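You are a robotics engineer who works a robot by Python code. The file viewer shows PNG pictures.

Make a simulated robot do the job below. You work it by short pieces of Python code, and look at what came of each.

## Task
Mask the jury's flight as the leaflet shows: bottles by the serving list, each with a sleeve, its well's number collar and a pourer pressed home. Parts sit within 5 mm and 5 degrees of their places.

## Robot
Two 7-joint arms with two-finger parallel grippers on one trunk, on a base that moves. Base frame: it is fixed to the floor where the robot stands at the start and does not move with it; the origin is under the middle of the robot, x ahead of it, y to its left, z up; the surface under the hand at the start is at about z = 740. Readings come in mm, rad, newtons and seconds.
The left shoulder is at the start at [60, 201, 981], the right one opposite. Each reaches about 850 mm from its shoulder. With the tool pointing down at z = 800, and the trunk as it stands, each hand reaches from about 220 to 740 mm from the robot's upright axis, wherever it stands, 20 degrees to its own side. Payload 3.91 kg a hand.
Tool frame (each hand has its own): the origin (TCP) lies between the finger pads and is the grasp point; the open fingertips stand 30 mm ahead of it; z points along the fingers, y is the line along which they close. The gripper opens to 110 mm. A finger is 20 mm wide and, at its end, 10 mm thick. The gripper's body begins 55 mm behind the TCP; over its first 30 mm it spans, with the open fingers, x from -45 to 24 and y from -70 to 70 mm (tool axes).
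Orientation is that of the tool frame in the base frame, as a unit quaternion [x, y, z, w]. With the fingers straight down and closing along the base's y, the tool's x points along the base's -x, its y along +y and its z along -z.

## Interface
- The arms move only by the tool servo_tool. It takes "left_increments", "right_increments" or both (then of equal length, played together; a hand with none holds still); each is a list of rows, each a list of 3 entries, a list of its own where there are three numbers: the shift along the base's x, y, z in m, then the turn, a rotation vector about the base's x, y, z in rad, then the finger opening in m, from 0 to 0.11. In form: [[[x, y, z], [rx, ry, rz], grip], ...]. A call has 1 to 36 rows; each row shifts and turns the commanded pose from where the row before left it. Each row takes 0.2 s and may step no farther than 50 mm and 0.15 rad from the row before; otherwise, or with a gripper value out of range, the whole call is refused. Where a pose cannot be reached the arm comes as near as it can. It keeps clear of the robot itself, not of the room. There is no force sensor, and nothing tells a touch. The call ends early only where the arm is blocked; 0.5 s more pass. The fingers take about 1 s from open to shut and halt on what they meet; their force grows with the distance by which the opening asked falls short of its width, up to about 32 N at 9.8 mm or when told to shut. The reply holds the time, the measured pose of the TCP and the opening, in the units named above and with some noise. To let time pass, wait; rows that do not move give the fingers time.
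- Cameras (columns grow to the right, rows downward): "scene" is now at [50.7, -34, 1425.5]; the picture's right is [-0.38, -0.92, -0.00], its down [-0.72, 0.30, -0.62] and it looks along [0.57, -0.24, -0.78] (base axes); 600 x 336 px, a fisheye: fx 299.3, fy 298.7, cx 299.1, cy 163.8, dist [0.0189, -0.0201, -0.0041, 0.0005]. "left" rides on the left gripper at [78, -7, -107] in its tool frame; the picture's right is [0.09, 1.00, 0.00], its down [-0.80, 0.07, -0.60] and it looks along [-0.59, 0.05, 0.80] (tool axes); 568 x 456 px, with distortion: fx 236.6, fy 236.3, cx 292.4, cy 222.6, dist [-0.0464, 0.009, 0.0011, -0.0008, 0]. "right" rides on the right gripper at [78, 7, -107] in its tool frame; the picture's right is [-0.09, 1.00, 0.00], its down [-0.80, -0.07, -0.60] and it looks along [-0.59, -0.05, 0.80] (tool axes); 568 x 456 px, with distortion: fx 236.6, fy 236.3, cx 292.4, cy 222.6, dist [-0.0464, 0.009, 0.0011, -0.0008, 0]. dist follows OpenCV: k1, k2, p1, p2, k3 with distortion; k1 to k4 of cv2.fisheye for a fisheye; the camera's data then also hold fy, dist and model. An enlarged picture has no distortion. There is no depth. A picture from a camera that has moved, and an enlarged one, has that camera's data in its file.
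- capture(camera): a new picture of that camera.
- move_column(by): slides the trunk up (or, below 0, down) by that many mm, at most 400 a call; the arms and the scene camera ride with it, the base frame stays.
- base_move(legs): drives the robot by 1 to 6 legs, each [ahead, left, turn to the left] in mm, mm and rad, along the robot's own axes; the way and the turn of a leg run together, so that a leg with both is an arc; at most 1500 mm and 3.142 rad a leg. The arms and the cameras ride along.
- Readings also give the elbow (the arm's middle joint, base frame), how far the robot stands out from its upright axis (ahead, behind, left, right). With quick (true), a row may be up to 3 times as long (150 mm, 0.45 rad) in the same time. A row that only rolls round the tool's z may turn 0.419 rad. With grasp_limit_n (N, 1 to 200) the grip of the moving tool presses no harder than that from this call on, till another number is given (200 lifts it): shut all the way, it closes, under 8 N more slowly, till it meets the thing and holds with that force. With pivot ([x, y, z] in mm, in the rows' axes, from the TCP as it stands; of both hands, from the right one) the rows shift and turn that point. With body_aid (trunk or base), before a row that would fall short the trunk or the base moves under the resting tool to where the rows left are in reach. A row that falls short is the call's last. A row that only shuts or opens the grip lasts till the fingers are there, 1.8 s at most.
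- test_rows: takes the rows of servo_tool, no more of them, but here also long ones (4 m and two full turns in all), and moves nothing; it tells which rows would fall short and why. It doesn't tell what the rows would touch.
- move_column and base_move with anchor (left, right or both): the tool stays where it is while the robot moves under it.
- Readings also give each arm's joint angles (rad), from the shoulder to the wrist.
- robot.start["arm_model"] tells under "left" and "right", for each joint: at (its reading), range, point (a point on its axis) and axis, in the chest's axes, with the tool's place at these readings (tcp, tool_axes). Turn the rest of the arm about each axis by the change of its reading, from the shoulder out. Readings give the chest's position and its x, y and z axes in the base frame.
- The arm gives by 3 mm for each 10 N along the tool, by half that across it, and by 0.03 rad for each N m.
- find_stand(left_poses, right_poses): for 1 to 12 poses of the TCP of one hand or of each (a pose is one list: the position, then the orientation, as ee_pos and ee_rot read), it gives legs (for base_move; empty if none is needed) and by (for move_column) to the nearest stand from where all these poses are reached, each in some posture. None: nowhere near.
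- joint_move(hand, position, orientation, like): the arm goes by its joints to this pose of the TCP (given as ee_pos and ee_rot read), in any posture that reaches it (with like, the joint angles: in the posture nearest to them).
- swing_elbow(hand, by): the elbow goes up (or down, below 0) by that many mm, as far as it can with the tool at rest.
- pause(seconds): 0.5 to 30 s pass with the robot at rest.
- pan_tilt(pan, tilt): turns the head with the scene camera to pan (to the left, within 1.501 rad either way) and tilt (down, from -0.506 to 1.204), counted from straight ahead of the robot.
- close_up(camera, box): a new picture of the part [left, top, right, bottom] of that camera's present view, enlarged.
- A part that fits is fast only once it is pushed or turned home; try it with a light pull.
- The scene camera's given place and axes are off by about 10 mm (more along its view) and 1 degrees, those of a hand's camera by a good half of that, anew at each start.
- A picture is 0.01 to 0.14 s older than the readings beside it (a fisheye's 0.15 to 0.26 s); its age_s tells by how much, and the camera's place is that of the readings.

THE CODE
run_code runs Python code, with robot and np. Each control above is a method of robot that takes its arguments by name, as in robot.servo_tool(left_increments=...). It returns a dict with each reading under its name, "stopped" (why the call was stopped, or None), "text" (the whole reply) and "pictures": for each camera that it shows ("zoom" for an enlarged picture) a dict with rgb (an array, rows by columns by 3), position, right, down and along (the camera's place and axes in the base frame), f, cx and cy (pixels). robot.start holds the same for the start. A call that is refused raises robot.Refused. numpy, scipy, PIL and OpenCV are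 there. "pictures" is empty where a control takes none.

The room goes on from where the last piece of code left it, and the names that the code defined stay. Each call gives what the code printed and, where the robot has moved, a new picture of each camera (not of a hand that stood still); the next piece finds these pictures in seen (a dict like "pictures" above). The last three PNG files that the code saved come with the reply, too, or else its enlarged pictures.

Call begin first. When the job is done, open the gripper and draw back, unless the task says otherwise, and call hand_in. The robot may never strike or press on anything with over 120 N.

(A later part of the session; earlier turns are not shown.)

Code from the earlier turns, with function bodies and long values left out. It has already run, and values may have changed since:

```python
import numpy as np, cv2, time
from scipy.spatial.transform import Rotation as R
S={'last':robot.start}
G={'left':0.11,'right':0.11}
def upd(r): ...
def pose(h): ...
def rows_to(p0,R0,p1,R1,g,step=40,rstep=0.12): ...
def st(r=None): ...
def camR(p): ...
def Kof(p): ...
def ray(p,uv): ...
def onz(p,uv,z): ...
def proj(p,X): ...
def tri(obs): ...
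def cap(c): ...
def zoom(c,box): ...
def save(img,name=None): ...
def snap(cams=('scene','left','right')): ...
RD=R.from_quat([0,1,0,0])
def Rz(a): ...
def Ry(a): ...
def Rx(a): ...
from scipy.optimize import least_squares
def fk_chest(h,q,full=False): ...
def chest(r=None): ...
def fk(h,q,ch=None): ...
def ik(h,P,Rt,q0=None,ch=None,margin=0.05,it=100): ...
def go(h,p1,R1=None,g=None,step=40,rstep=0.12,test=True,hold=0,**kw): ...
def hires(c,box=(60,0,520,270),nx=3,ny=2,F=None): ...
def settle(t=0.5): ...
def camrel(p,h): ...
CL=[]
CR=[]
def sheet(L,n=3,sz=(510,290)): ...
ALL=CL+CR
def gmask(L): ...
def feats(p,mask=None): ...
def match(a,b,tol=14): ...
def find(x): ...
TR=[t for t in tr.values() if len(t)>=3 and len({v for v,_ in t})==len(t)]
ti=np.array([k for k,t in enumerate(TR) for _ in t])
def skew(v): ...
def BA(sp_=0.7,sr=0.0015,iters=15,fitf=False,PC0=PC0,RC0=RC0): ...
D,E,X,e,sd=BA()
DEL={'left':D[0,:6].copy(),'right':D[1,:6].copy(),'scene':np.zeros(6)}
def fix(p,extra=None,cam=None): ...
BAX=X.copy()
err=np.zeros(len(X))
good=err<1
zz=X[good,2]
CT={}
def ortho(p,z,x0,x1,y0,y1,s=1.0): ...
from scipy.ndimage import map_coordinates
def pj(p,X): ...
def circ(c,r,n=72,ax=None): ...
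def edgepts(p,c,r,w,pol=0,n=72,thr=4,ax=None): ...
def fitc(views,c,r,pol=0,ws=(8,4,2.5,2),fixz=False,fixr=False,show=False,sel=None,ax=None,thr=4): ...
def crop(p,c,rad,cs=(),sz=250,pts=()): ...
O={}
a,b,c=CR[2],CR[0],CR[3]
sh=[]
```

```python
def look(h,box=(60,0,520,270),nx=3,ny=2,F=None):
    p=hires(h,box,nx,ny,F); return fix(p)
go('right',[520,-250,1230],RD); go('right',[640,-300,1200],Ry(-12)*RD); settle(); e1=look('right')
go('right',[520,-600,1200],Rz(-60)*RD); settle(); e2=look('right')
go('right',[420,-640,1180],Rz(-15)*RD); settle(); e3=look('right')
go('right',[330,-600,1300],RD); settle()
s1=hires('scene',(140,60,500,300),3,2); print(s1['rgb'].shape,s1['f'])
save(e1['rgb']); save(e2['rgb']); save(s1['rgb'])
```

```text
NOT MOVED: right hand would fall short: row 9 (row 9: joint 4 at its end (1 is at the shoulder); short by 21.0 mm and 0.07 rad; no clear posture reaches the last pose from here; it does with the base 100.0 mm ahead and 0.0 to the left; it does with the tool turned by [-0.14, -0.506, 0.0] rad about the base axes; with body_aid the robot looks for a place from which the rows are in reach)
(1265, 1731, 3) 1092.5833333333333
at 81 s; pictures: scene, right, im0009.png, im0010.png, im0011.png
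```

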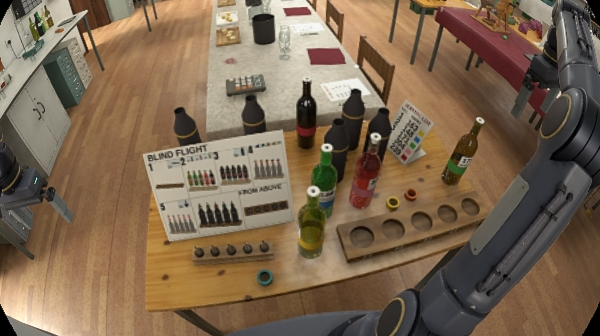

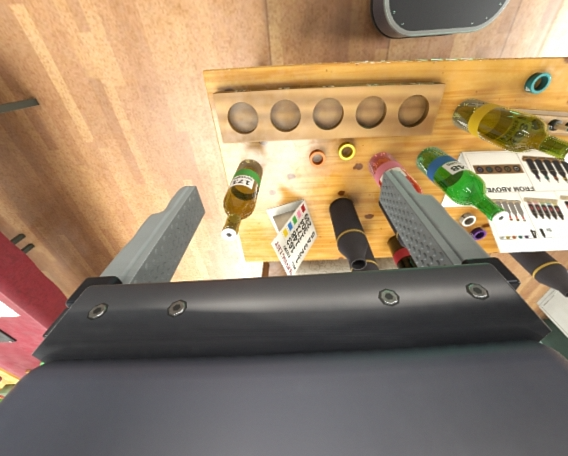

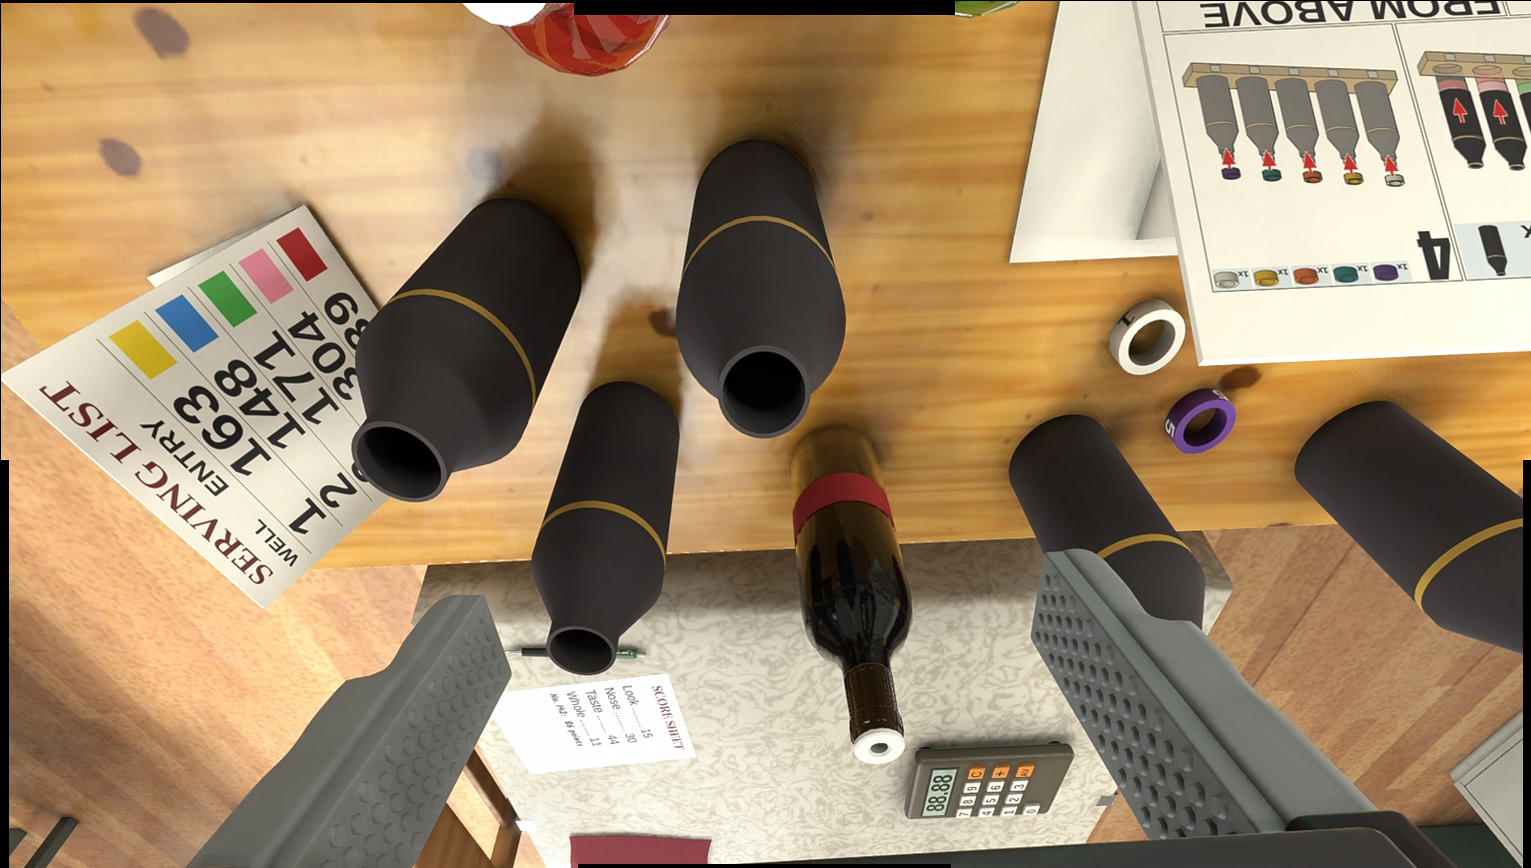

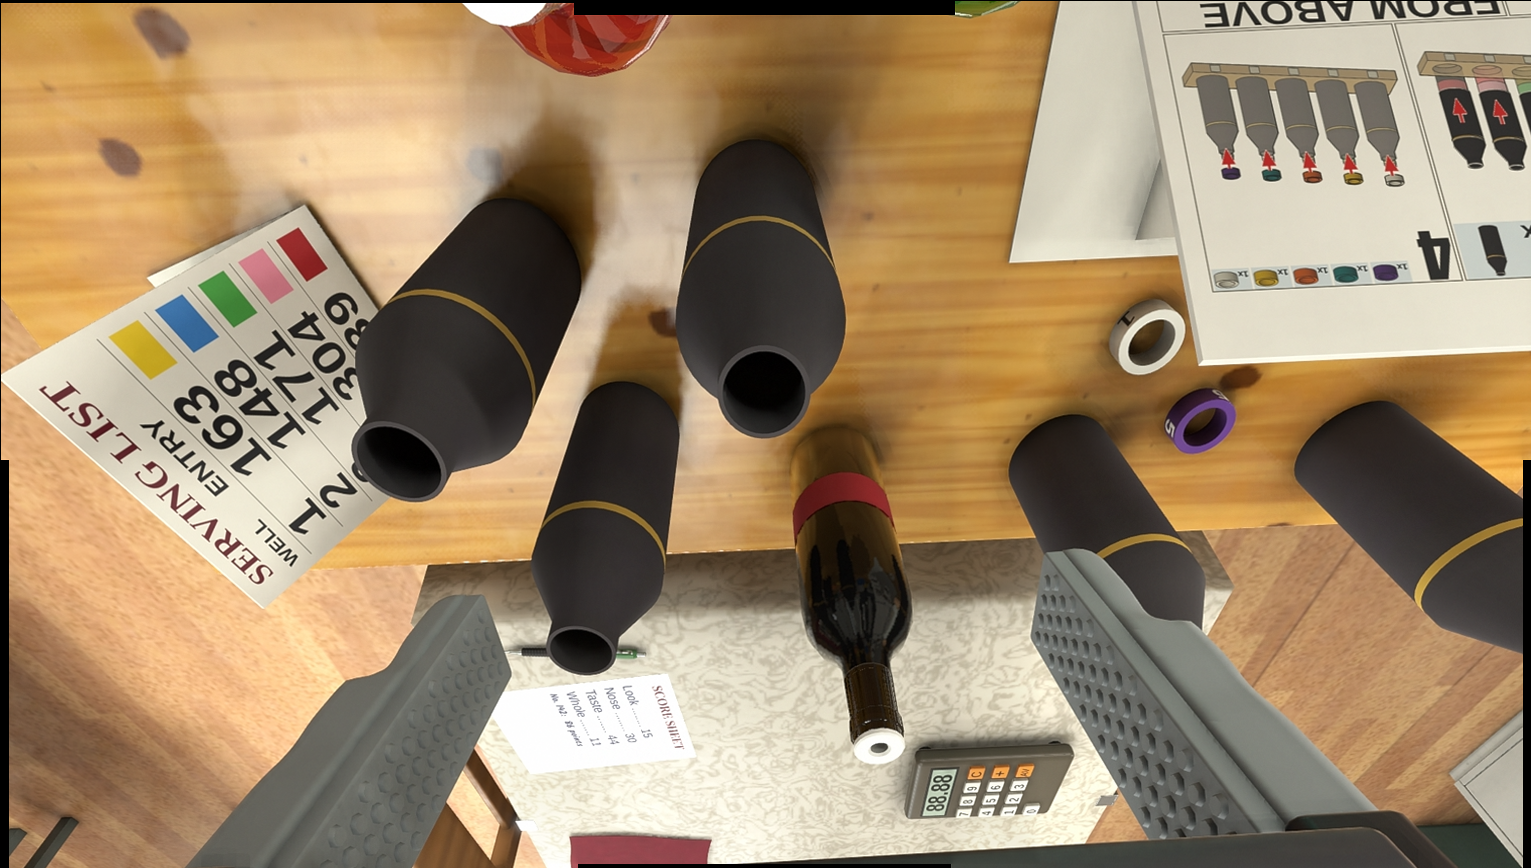

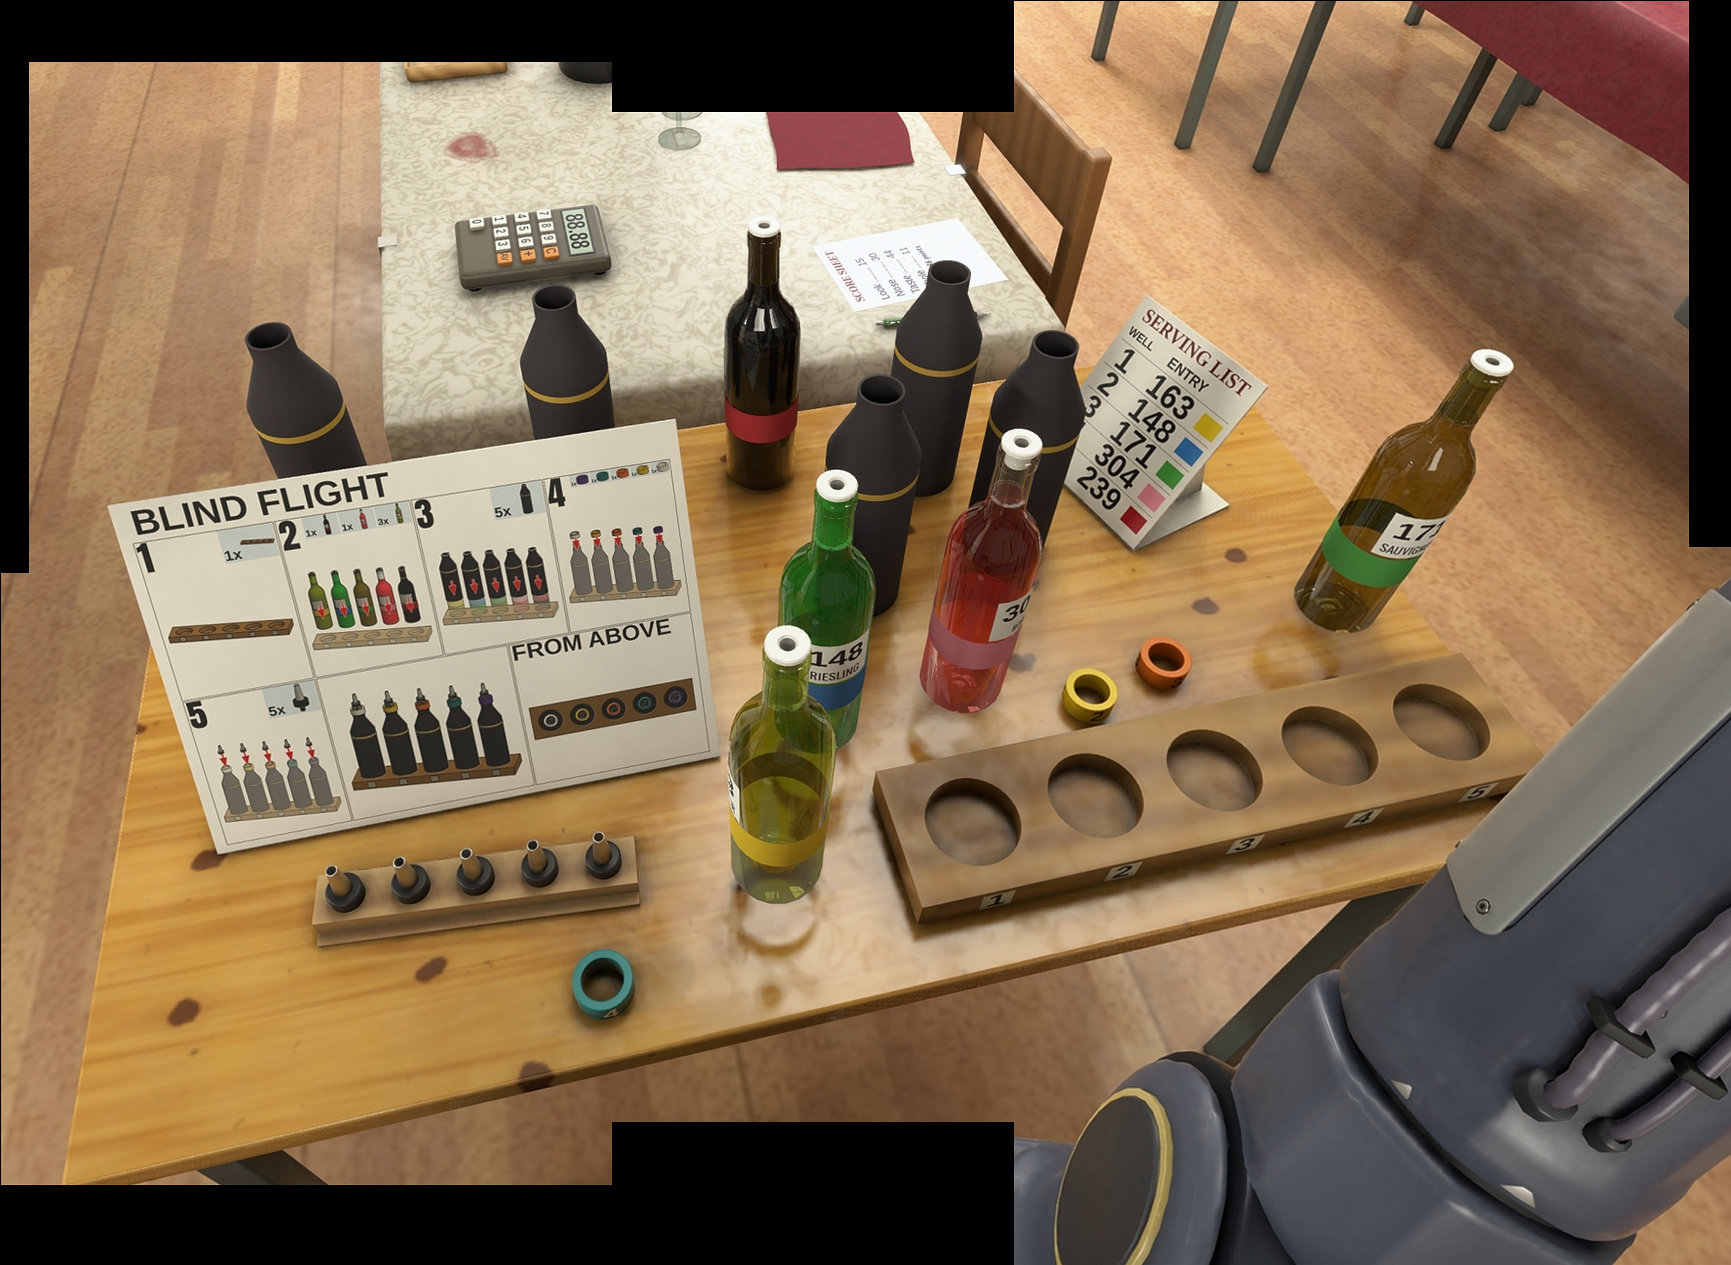

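```python
feats(s1)
des=np.array([ALL[v]['des'][a_] for k,t in enumerate(TR) if good[k] for v,a_ in t]); dX=np.array([BAX[k] for k,t in enumerate(TR) if good[k] for _ in t])
def pnp(p,tol=40):
    if 'kp' not in p: feats(p)
    m=cv2.BFMatcher().match(p['des'],des); m=[x for x in m if x.distance<0.45]
    uv=np.array([p['kp'][x.queryIdx] for x in m]); Xw=np.array([dX[x.trainIdx] for x in m])
    ok=np.linalg.norm(pj(p,Xw)-uv,axis=1)<tol; uv=uv[ok]; Xw=Xw[ok]
    P_,R_=p.get('raw',(np.array(p['position']),camR(p)))
    def res(d):
        c_=(Xw-P_-R_@d[:3])@(R_@R.from_rotvec(d[3:]).as_matrix()); return (c_[:,:2]/c_[:,2:]*p['f']+[p['cx'],p['cy']]-uv).ravel()
    d=DEL[p['cam']].copy()
    for fs in (10,3,1,0.5): s=least_squares(res,d,loss='cauchy',f_scale=fs,x_scale=[1,1,1,.002,.002,.002]); d=s.x
    e=np.linalg.norm(s.fun.reshape(-1,2),axis=1); return d,(e<1).sum(),len(e)
np.set_printoptions(precision=4)
d,*k=pnp(s1); print(d,k); DEL['scene']=d; fix(s1)
np.set_printoptions(precision=2)
for nm,uv,z in [('b1',(787,645),1043.5),('b2',(836,485),1043.5),('b3',(1492,360),1043.5),('b4',(1021,441),1043.5),('b5',(764,225),1043.5),('s1',(881,389),994),('s2',(1055,344),994),('s3',(949,272),994),('s4',(554,297),994),('s5',(268,335),994)]:
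    O[nm]=onz(s1,uv,z); print(nm,O[nm])
print(onz(e1,(878,746),1043.5))
sh=[]
for nm,vs in [('b1',[c,CL[3],CR[4],CR[5]]),('b2',[c,CL[3],CR[4],CR[1]]),('b3',[e3,s1]),('b4',[a,c,CR[1],s1]),('b5',[e1,s1])]:
    f=fitc(vs,O[nm],4.9,pol=1,show=sh); print(nm,f); O[nm]=f[0][:3]
for nm,vs in [('s1',[a,c,e1]),('s2',[a,e1,s1]),('s3',[a,e1,s1]),('s4',[CL[0],CL[1],s1]),('s5',[CL[0],CL[1],s1])]:
    f=fitc(vs,O[nm],17.1,pol=1,show=sh,ws=(5,3,2),fixr=True); print(nm,f); O[nm]=f[0][:3]
sheet(sh,8,(190,190))
W=[]
for i,xy in enumerate([(400.5,-301),(396.5,-407),(392.5,-513),(388,-619),(384,-725)]):
    f=fitc([b,CR[1],e3,s1],[*xy,773.5],38.2,pol=1,ws=(5,3,2)); print(f); W.append(f[0][:3])
W=np.array(W)
```

```text
[-3.5414 10.5089 -2.0162 -0.0018 -0.0005  0.0089] [np.int64(287), 405]
b1 [ 420.4  -142.93 1043.5 ]
b2 [ 541.77 -213.88 1043.5 ]
b3 [ 539.32 -740.17 1043.5 ]
b4 [ 549.42 -355.14 1043.5 ]
b5 [ 862.54 -252.11 1043.5 ]
s1 [ 681.56 -301.55  994.  ]
s2 [ 698.12 -464.1   994.  ]
s3 [ 818.85 -416.36  994.  ]
s4 [875.41 -61.17 994.  ]
s5 [885.73 186.18 994.  ]
[ 859.26 -252.22 1043.5 ]
b1 (array([ 421.06, -143.39, 1042.94,    4.9 ]), 0.24, 288)
b2 (array([ 541.89, -214.79, 1043.23,    4.87]), 0.25, 288)
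b3 (array([ 537.21, -738.64, 1043.94,    4.76]), 0.25, 144)
b4 (array([ 547.84, -354.98, 1042.8 ,    4.9 ]), 0.25, 288)
b5 (array([ 860.33, -251.7 , 1043.9 ,    4.75]), 0.25, 139)
s1 (array([ 680.38, -301.41,  994.16,   17.1 ]), 0.03, 170)
s2 (array([ 696.16, -464.24,  996.33,   17.1 ]), 0.34, 144)
s3 (array([ 816.4 , -415.54,  997.03,   17.1 ]), 0.43, 132)
s4 (array([874.85, -60.78, 994.58,  17.1 ]), 0.22, 162)
s5 (array([884.79, 186.32, 994.03,  17.1 ]), 0.16, 160)
(array([ 400.5 , -300.91,  774.28,   38.21]), 0.25, 260)
(array([ 396.44, -406.92,  774.36,   38.22]), 0.24, 287)
(array([ 392.4 , -512.9 ,  774.35,   38.21]), 0.25, 283)
(array([ 388.37, -618.93,  774.38,   38.23]), 0.25, 288)
(array([ 384.3 , -724.82,  774.63,   38.23]), 0.24, 284)
at 81 s; pictures: im0012.png
```

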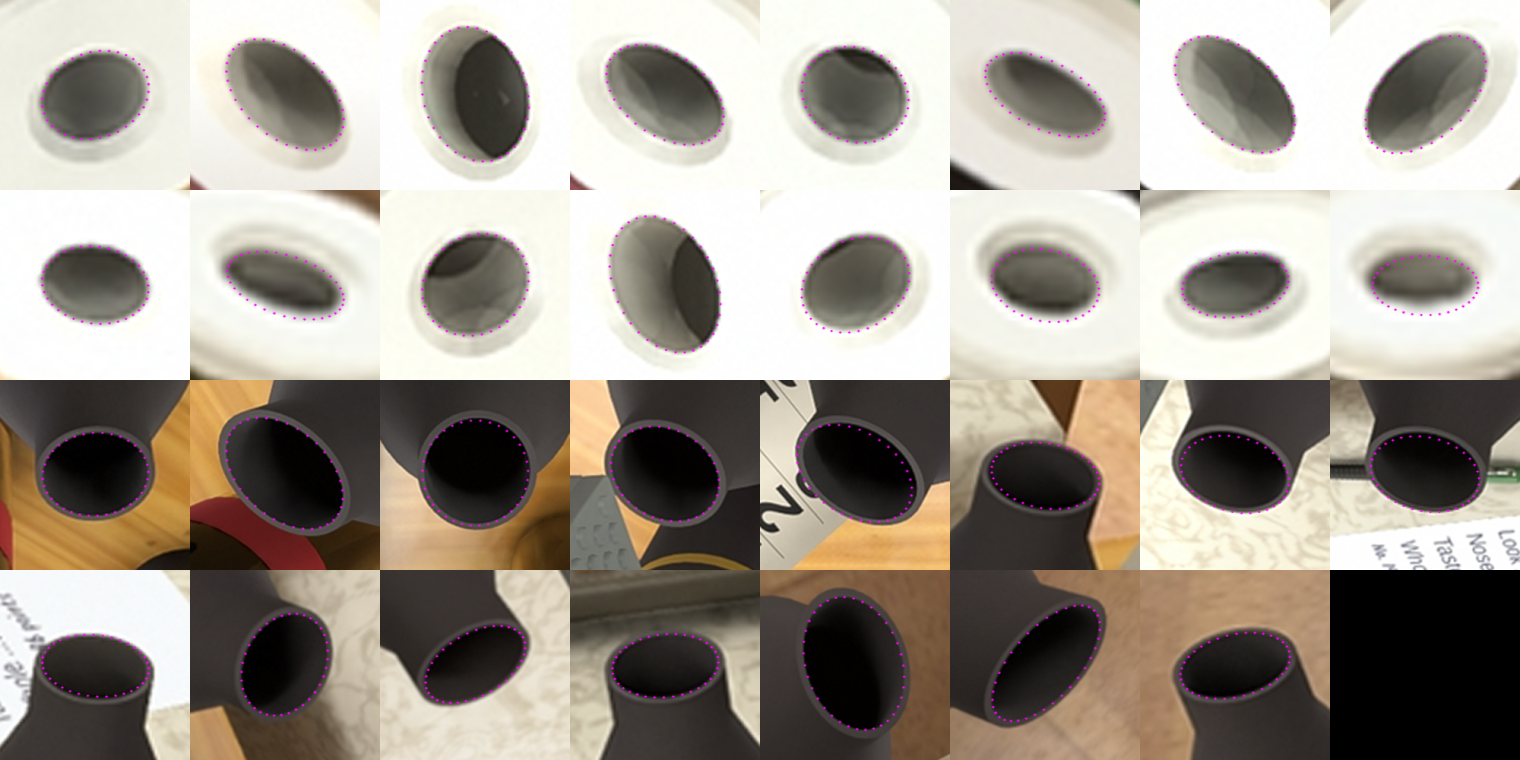

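```python
def profile_ov(p,xy,prof,zc,rad,sz=750):
    return crop(p,[xy[0],xy[1],zc],rad,[([xy[0],xy[1],z],r) for z,r in prof],sz)
zs=fix(zoom('scene',[425,110,505,190]),cam='scene'); zs2=fix(zoom('scene',[325,82,385,142]),cam='scene'); zs3=fix(zoom('scene',[220,225,280,285]),cam='scene')
ims=[profile_ov(zs,O['b3'],[(1044,14.3),(1025,14.3),(1000,14),(975,15),(930,36),(845,36),(745,36)],900,170),
profile_ov(s1,O['s5'],[(994,19.5),(975,19.5),(930,41),(895,41),(741,41)],930,110)]
save(np.hstack(ims))
f=fitc([CL[3],CL[4],CL[5],CR[5],CR[8]],O['p1'],3.8,pol=-1,ws=(4,3,2)); print(f)
O['p1']=f[0][:3]
sh=[profile_ov(v,O['p1'],[(805,3.9),(778,12),(770,12)],780,45,500) for v in (zs3,CL[4],CR[7])]
save(np.hstack(sh))
```

```text
(array([446.54,  -7.72, 806.51,   4.73]), 0.25, 311)
at 81 s; pictures: im0013.png, im0014.png
```

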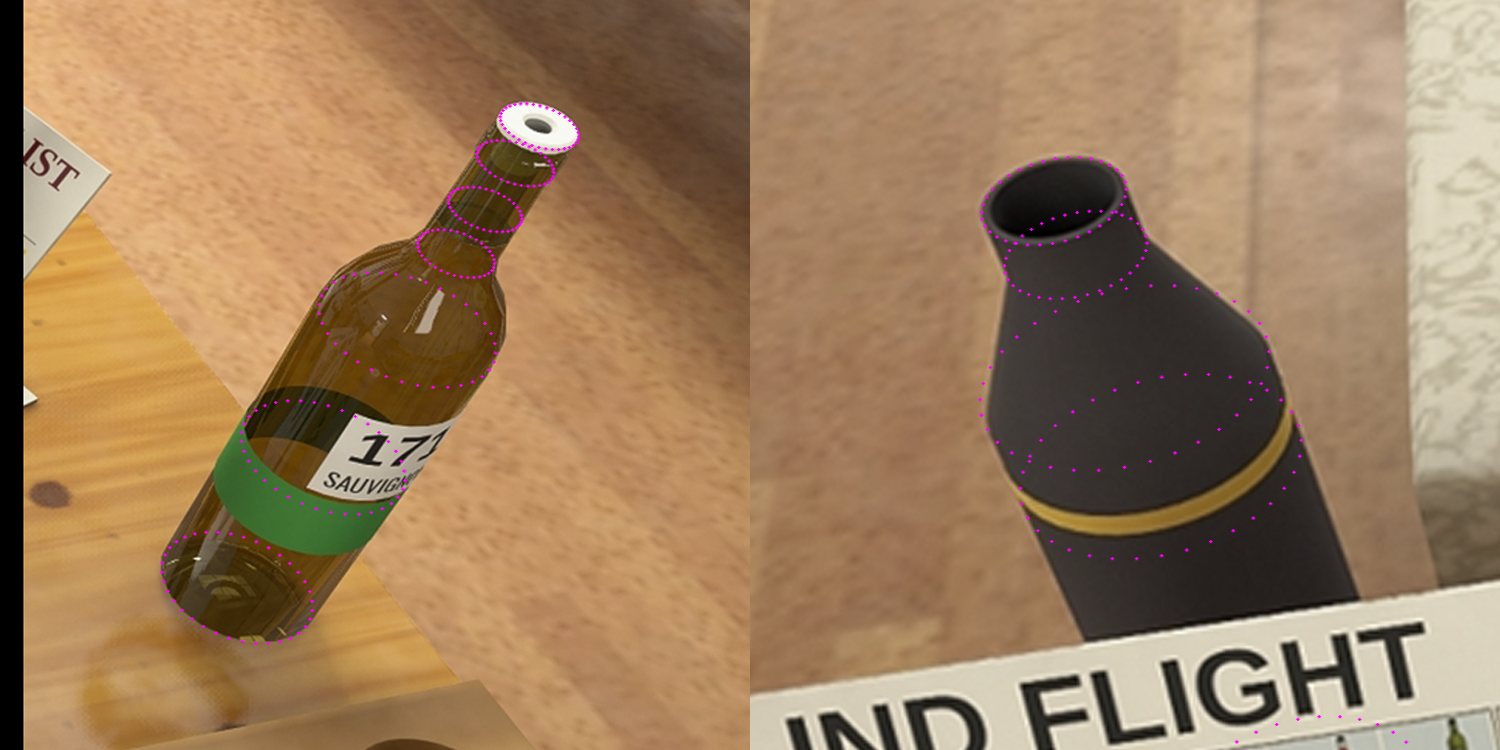

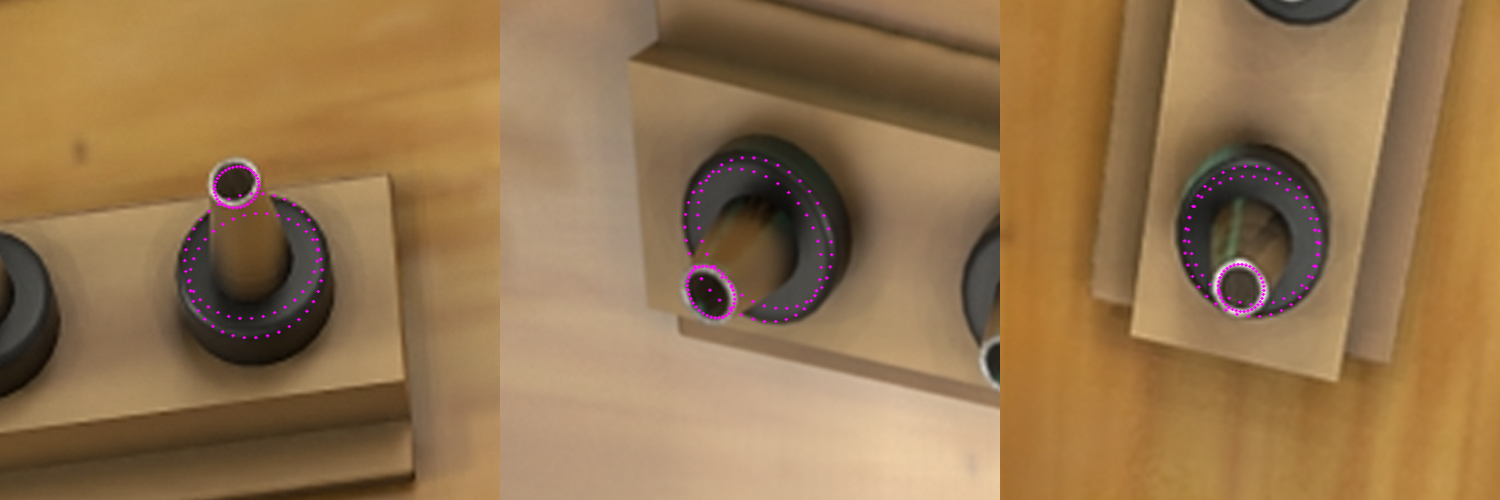

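```python
r=upd(robot.pan_tilt(pan=-0.25,tilt=0.85))
go('left',[260,430,1000],Rz(-90)*Ry(-10)*RD); settle(); st()
e4=fix(cap('left'),cam='left')
e5=look('left',(0,0,567,270))
im=e5['rgb'].copy()
for x_ in (0,100,150,200):
    for z_ in range(300,1200,100):
        q=pj(e5,[x_,0,z_])[0]; cv2.circle(im,tuple(int(v) for v in q),3,(0,255,0),-1); cv2.putText(im,f'{x_},{z_}',(int(q[0])+3,int(q[1])),0,0.35,(255,255,0),1)
save(im)
```

```text
left [259.9, 431.8, 997.1] z [-0.   -0.17 -0.98] y [ 1. -0. -0.] w 110.1 q [0.419, 0.18, -0.48, 2.053, -0.042, 0.796, -2.433] el [114.5, 338.4, 1446.5]
right [327.9, -600.5, 1300.3] z [-0. -0. -1.] y [ 0.01  1.   -0.  ] w 109.9 q [0.632, 0.283, -0.197, 0.775, -0.19, 1.824, -0.881] el [136.1, -364.7, 1424.8]
base [-1.9, 2.6, -0.003] chest [1.7, -0.9, 1140.5] t 85.6 stopped None
at 86 s; pictures: scene, left, im0015.png
```

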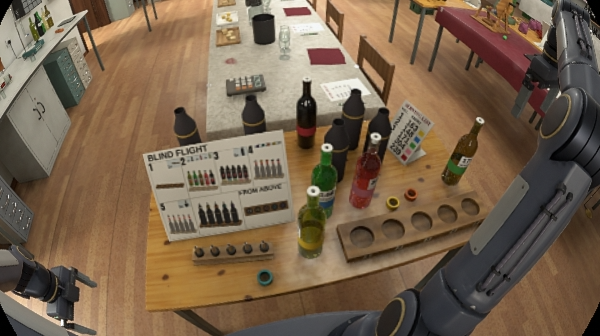

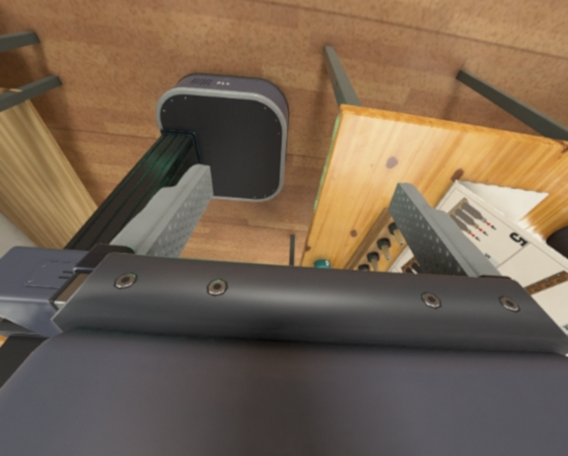

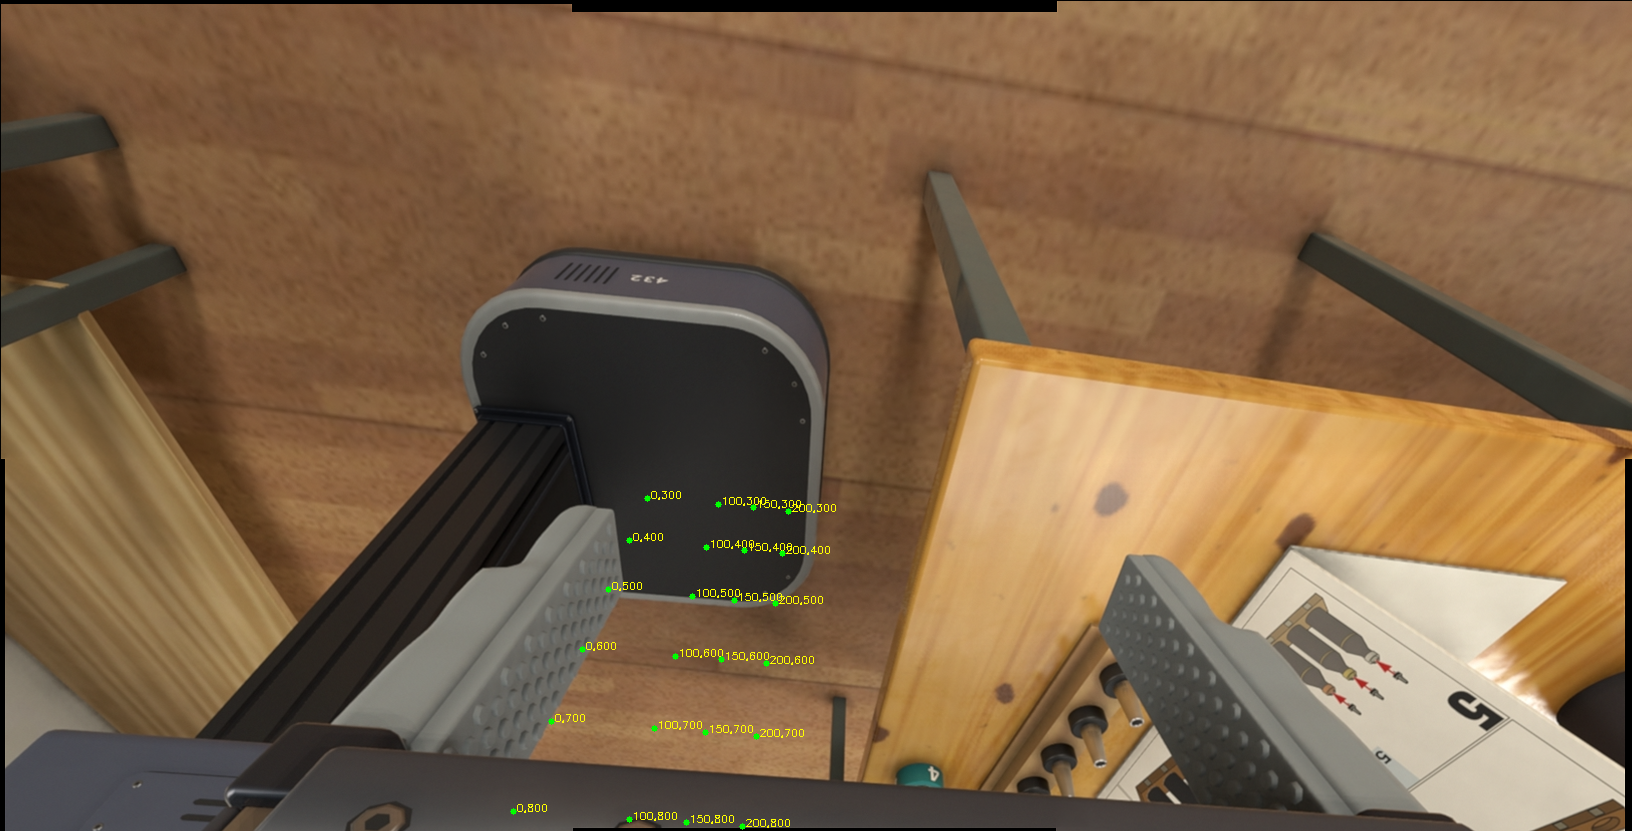

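```python
go('left',[330,330,1150],RD)
ims=[]
for pan,tilt in [(1.45,0.8),(0.7,0.75),(-1.45,0.8)]:
    upd(robot.pan_tilt(pan=pan,tilt=tilt)); p=fix(cap('scene'),cam='scene'); im=cv2.resize(p['rgb'],None,fx=2,fy=2,interpolation=cv2.INTER_CUBIC)
    for x_ in range(-1000,2001,250):
        for y_ in range(-1500,2001,250):
            c_=(np.array([x_,y_,0])-p['position'])@camR(p)
            if c_[2]<300: continue
            q=pj(p,[x_,y_,0])[0]*2; cv2.circle(im,tuple(int(v) for v in q),2,(0,255,0),-1)
            if x_%500==0 and y_%500==0: cv2.putText(im,f'{x_},{y_}',(int(q[0])+3,int(q[1])),0,0.4,(255,255,0),1)
    save(im)
upd(robot.pan_tilt(pan=-0.25,tilt=0.85));
```

```text
at 97 s; pictures: scene, left, im0016.png, im0017.png, im0018.png
```

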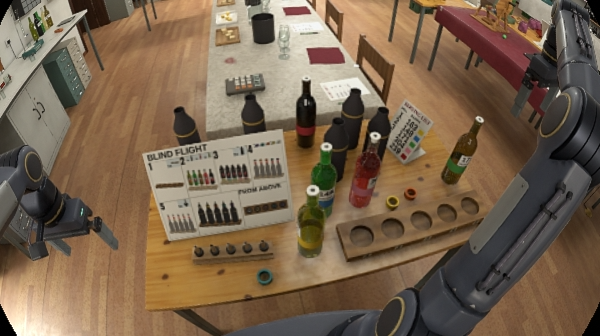

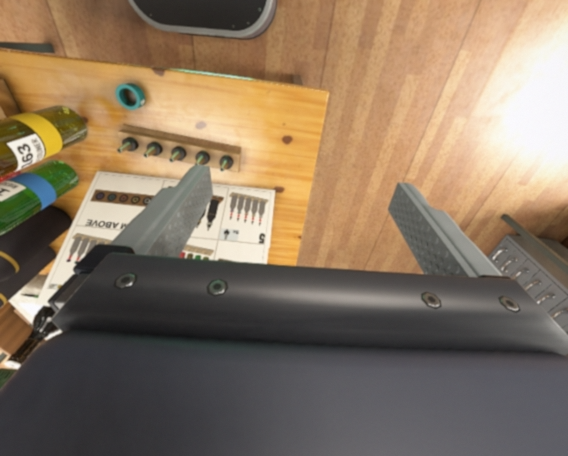

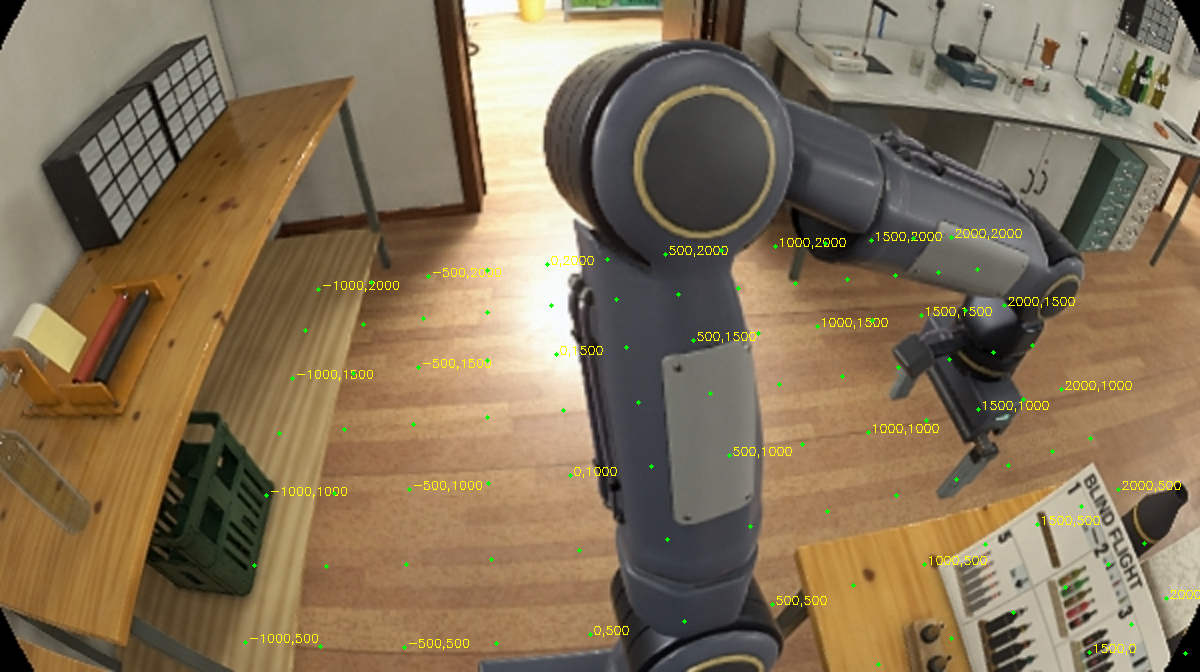

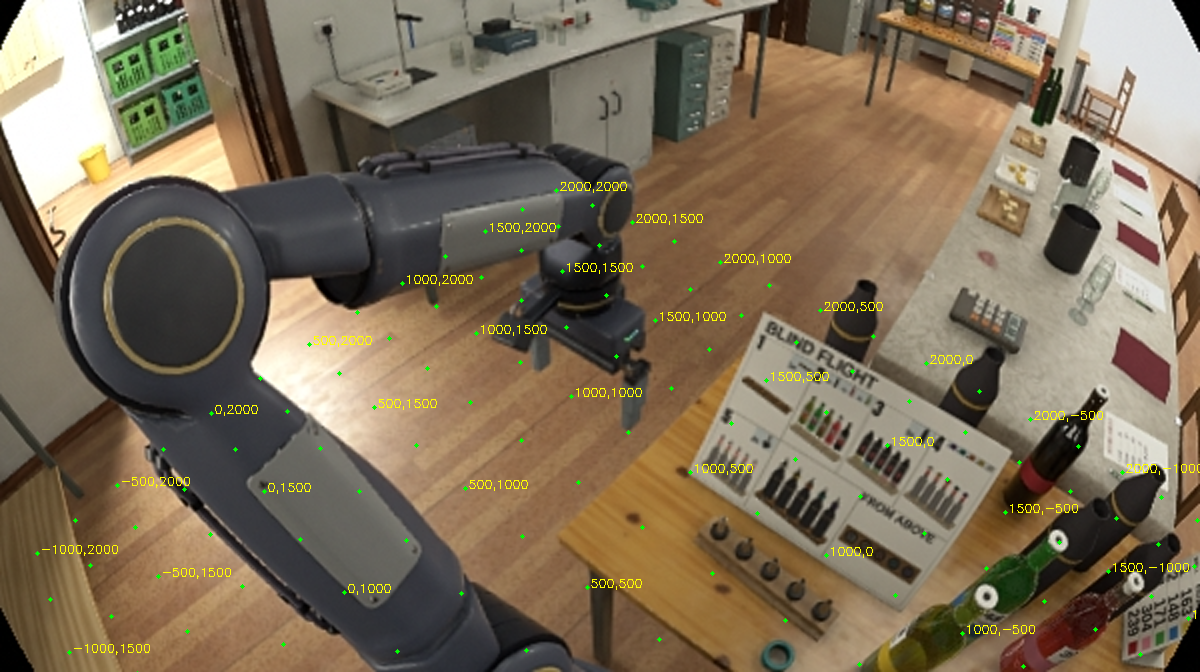

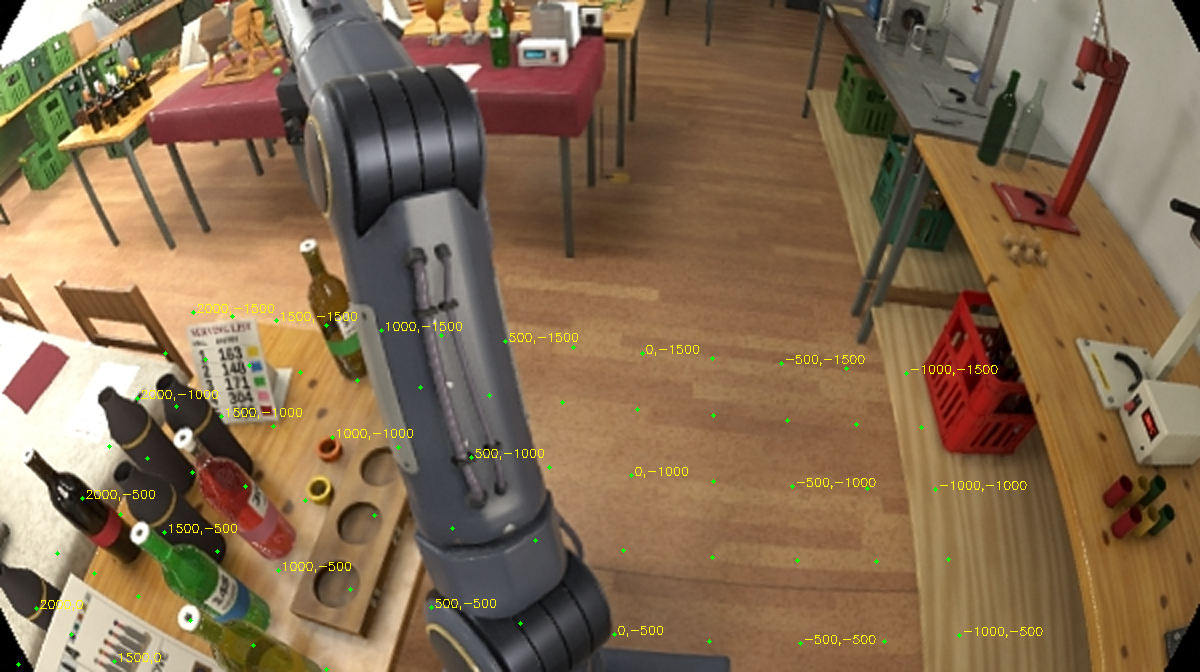

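```python
def grip(h,g,n=None):
    G[h]=g; kw={} if n is None else {'grasp_limit_n':n}
    return upd(robot.servo_tool(**{h+'_increments':[[[0,0,0],[0,0,0],g]]},**kw))
def toolview(p,h):
    q=dict(p); q.pop('raw',None); q['position']=CT[h][0]; q['right'],q['down'],q['along']=CT[h][1].T; return q
ims=[];FV={}
for h in ('left','right'):
    for g in (0.03,0.0):
        grip(h,g); settle(); w=S['last'][h+'_width']; z=fix(zoom(h,[222,140,362,270]),cam=h); tv=toolview(z,h); im=z['rgb'].copy(); FV[h,g]=tv
        for sy in(-1,1):
            for a_,b_ in [((-10,30),(10,30)),((10,30),(10,-30)),((-10,30),(-10,-30))]:
                for t in np.linspace(0,1,12):
                    xz=np.array(a_)*(1-t)+np.array(b_)*t; q=pj(tv,[xz[0],sy*w/2,xz[1]])[0]; cv2.circle(im,(int(round(q[0])),int(round(q[1]))),1,(255,0,255),-1)
        ims.append(im); print(h,w)
save(np.vstack([np.hstack(ims[:2]),np.hstack(ims[2:])]))
```

```text
left 29.9
left 0.1
right 29.5
right 0.3
at 103 s; pictures: scene, right, left, im0019.png
```

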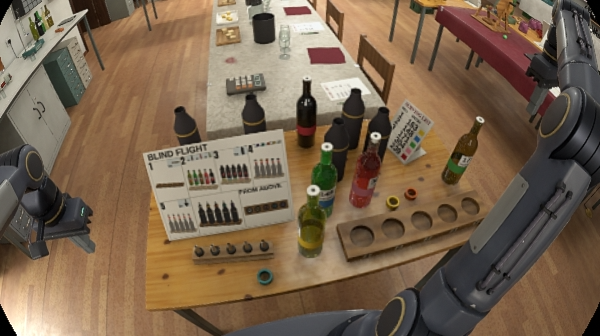

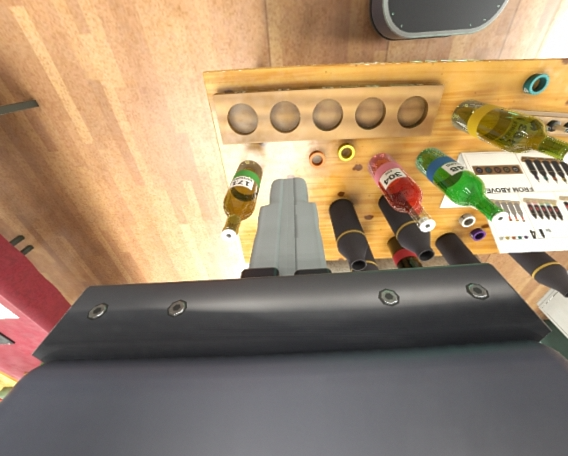

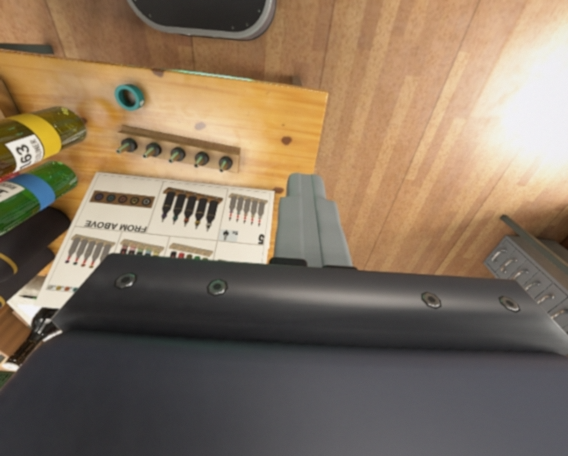

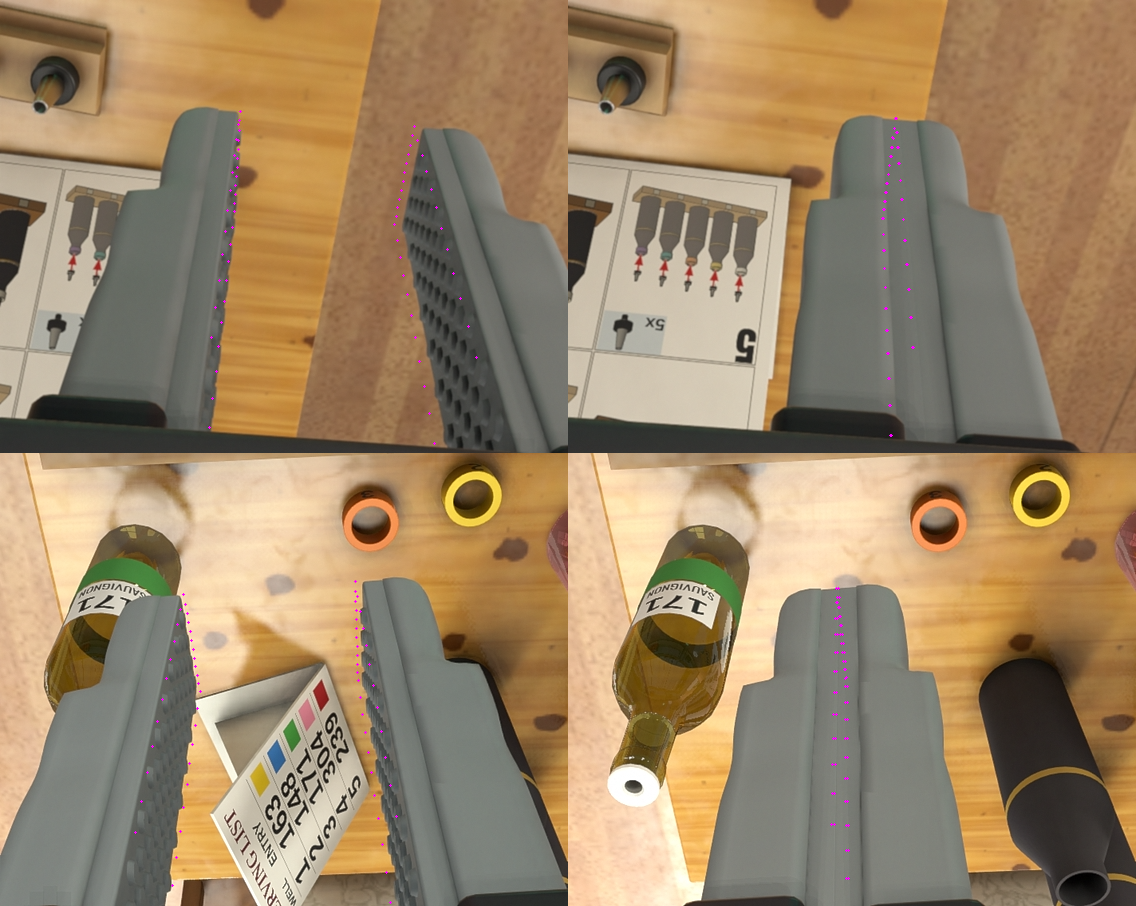

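```python
def mpose(h,n=4):
    Ps=[];Qs=[]
    for i in range(n):
        r=settle(); Ps.append(r[h+'_ee_pos']); Qs.append(r[h+'_ee_rot'])
    P=np.mean(Ps,0); Q=R.from_quat(Qs).mean()
    S['last']=dict(S['last']); S['last'][h+'_ee_pos']=P.tolist(); S['last'][h+'_ee_rot']=Q.as_quat().tolist()
    return P,Q
def rel(h,d,rv=(0,0,0),step=40,rstep=0.12,**kw):
    d=np.array(d,float); rv=np.array(rv,float)
    n=int(max(1,np.ceil(np.linalg.norm(d)/step),np.ceil(np.linalg.norm(rv)/rstep)))
    rows=[[(d/n/1000).tolist(),(rv/n).tolist(),float(G[h])]]*n
    for i in range(0,n,36):
        r=upd(robot.servo_tool(**{h+'_increments':rows[i:i+36]},**kw))
        if r['stopped'] or 'out of reach' in r['text'] or 'blocked' in r['text']: print('!!',r['text']); break
    return r
def fine(h,P,Q,n=4,it=2,tol=0.6):
    for i in range(it):
        p,q=mpose(h,n); d=np.array(P)-p; rv=(Q*q.inv()).as_rotvec()
        if np.linalg.norm(d)<tol and np.linalg.norm(rv)<0.0015: return p,q
        assert np.linalg.norm(d)<25,d
        rel(h,d,rv)
    return mpose(h,n)
def rep(h,P=None,Q=None):
    p,q=pose(h); print(h,p,'w',S['last'][h+'_width'],'' if P is None else ('err',p-np.array(P),'mrad',1000*(q*Q.inv()).as_rotvec()),'q',np.array(S['last'][h+'_joint angles']))
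t0=time.time()
grip('left',0.11); grip('right',0.07)
go('right',[380,-350,1200],RD); go('right',[*O['b1'][:2],1110],RD)
P=np.r_[O['b1'][:2],1110]; fine('right',P,RD); rep('right',P,RD)
z=fix(zoom('right',[200,40,380,220]),cam='right'); sh=[]
print(fitc([z],[*O['b1'][:2],1043],4.9,pol=1,fixz=True,fixr=True,show=sh),O['b1'])
rel('right',[0,0,-90],step=20); P[2]=1020; fine('right',P,RD); rep('right',P,RD); print(time.time()-t0)
```

```text
right [ 422.4  -141.2  1109.33] w 70.0 ('err', array([ 1.34,  2.19, -0.67]), 'mrad', array([ 0.,  0., -8.])) q [-0.1   0.37  0.27  1.8  -0.47  1.15  0.59]
(array([ 420.8 , -142.94, 1043.  ,    4.9 ]), 0.01, 72) [ 421.06 -143.39 1042.94]
right [ 423.6  -142.9  1018.98] w 70.0 ('err', array([ 2.54,  0.49, -1.02]), 'mrad', array([-2.,  2.,  0.])) q [-0.07  0.52  0.19  1.91 -0.57  0.9   0.65]
21.2917742729187
at 126 s; pictures: scene, right, left, 348_zoom.png
```

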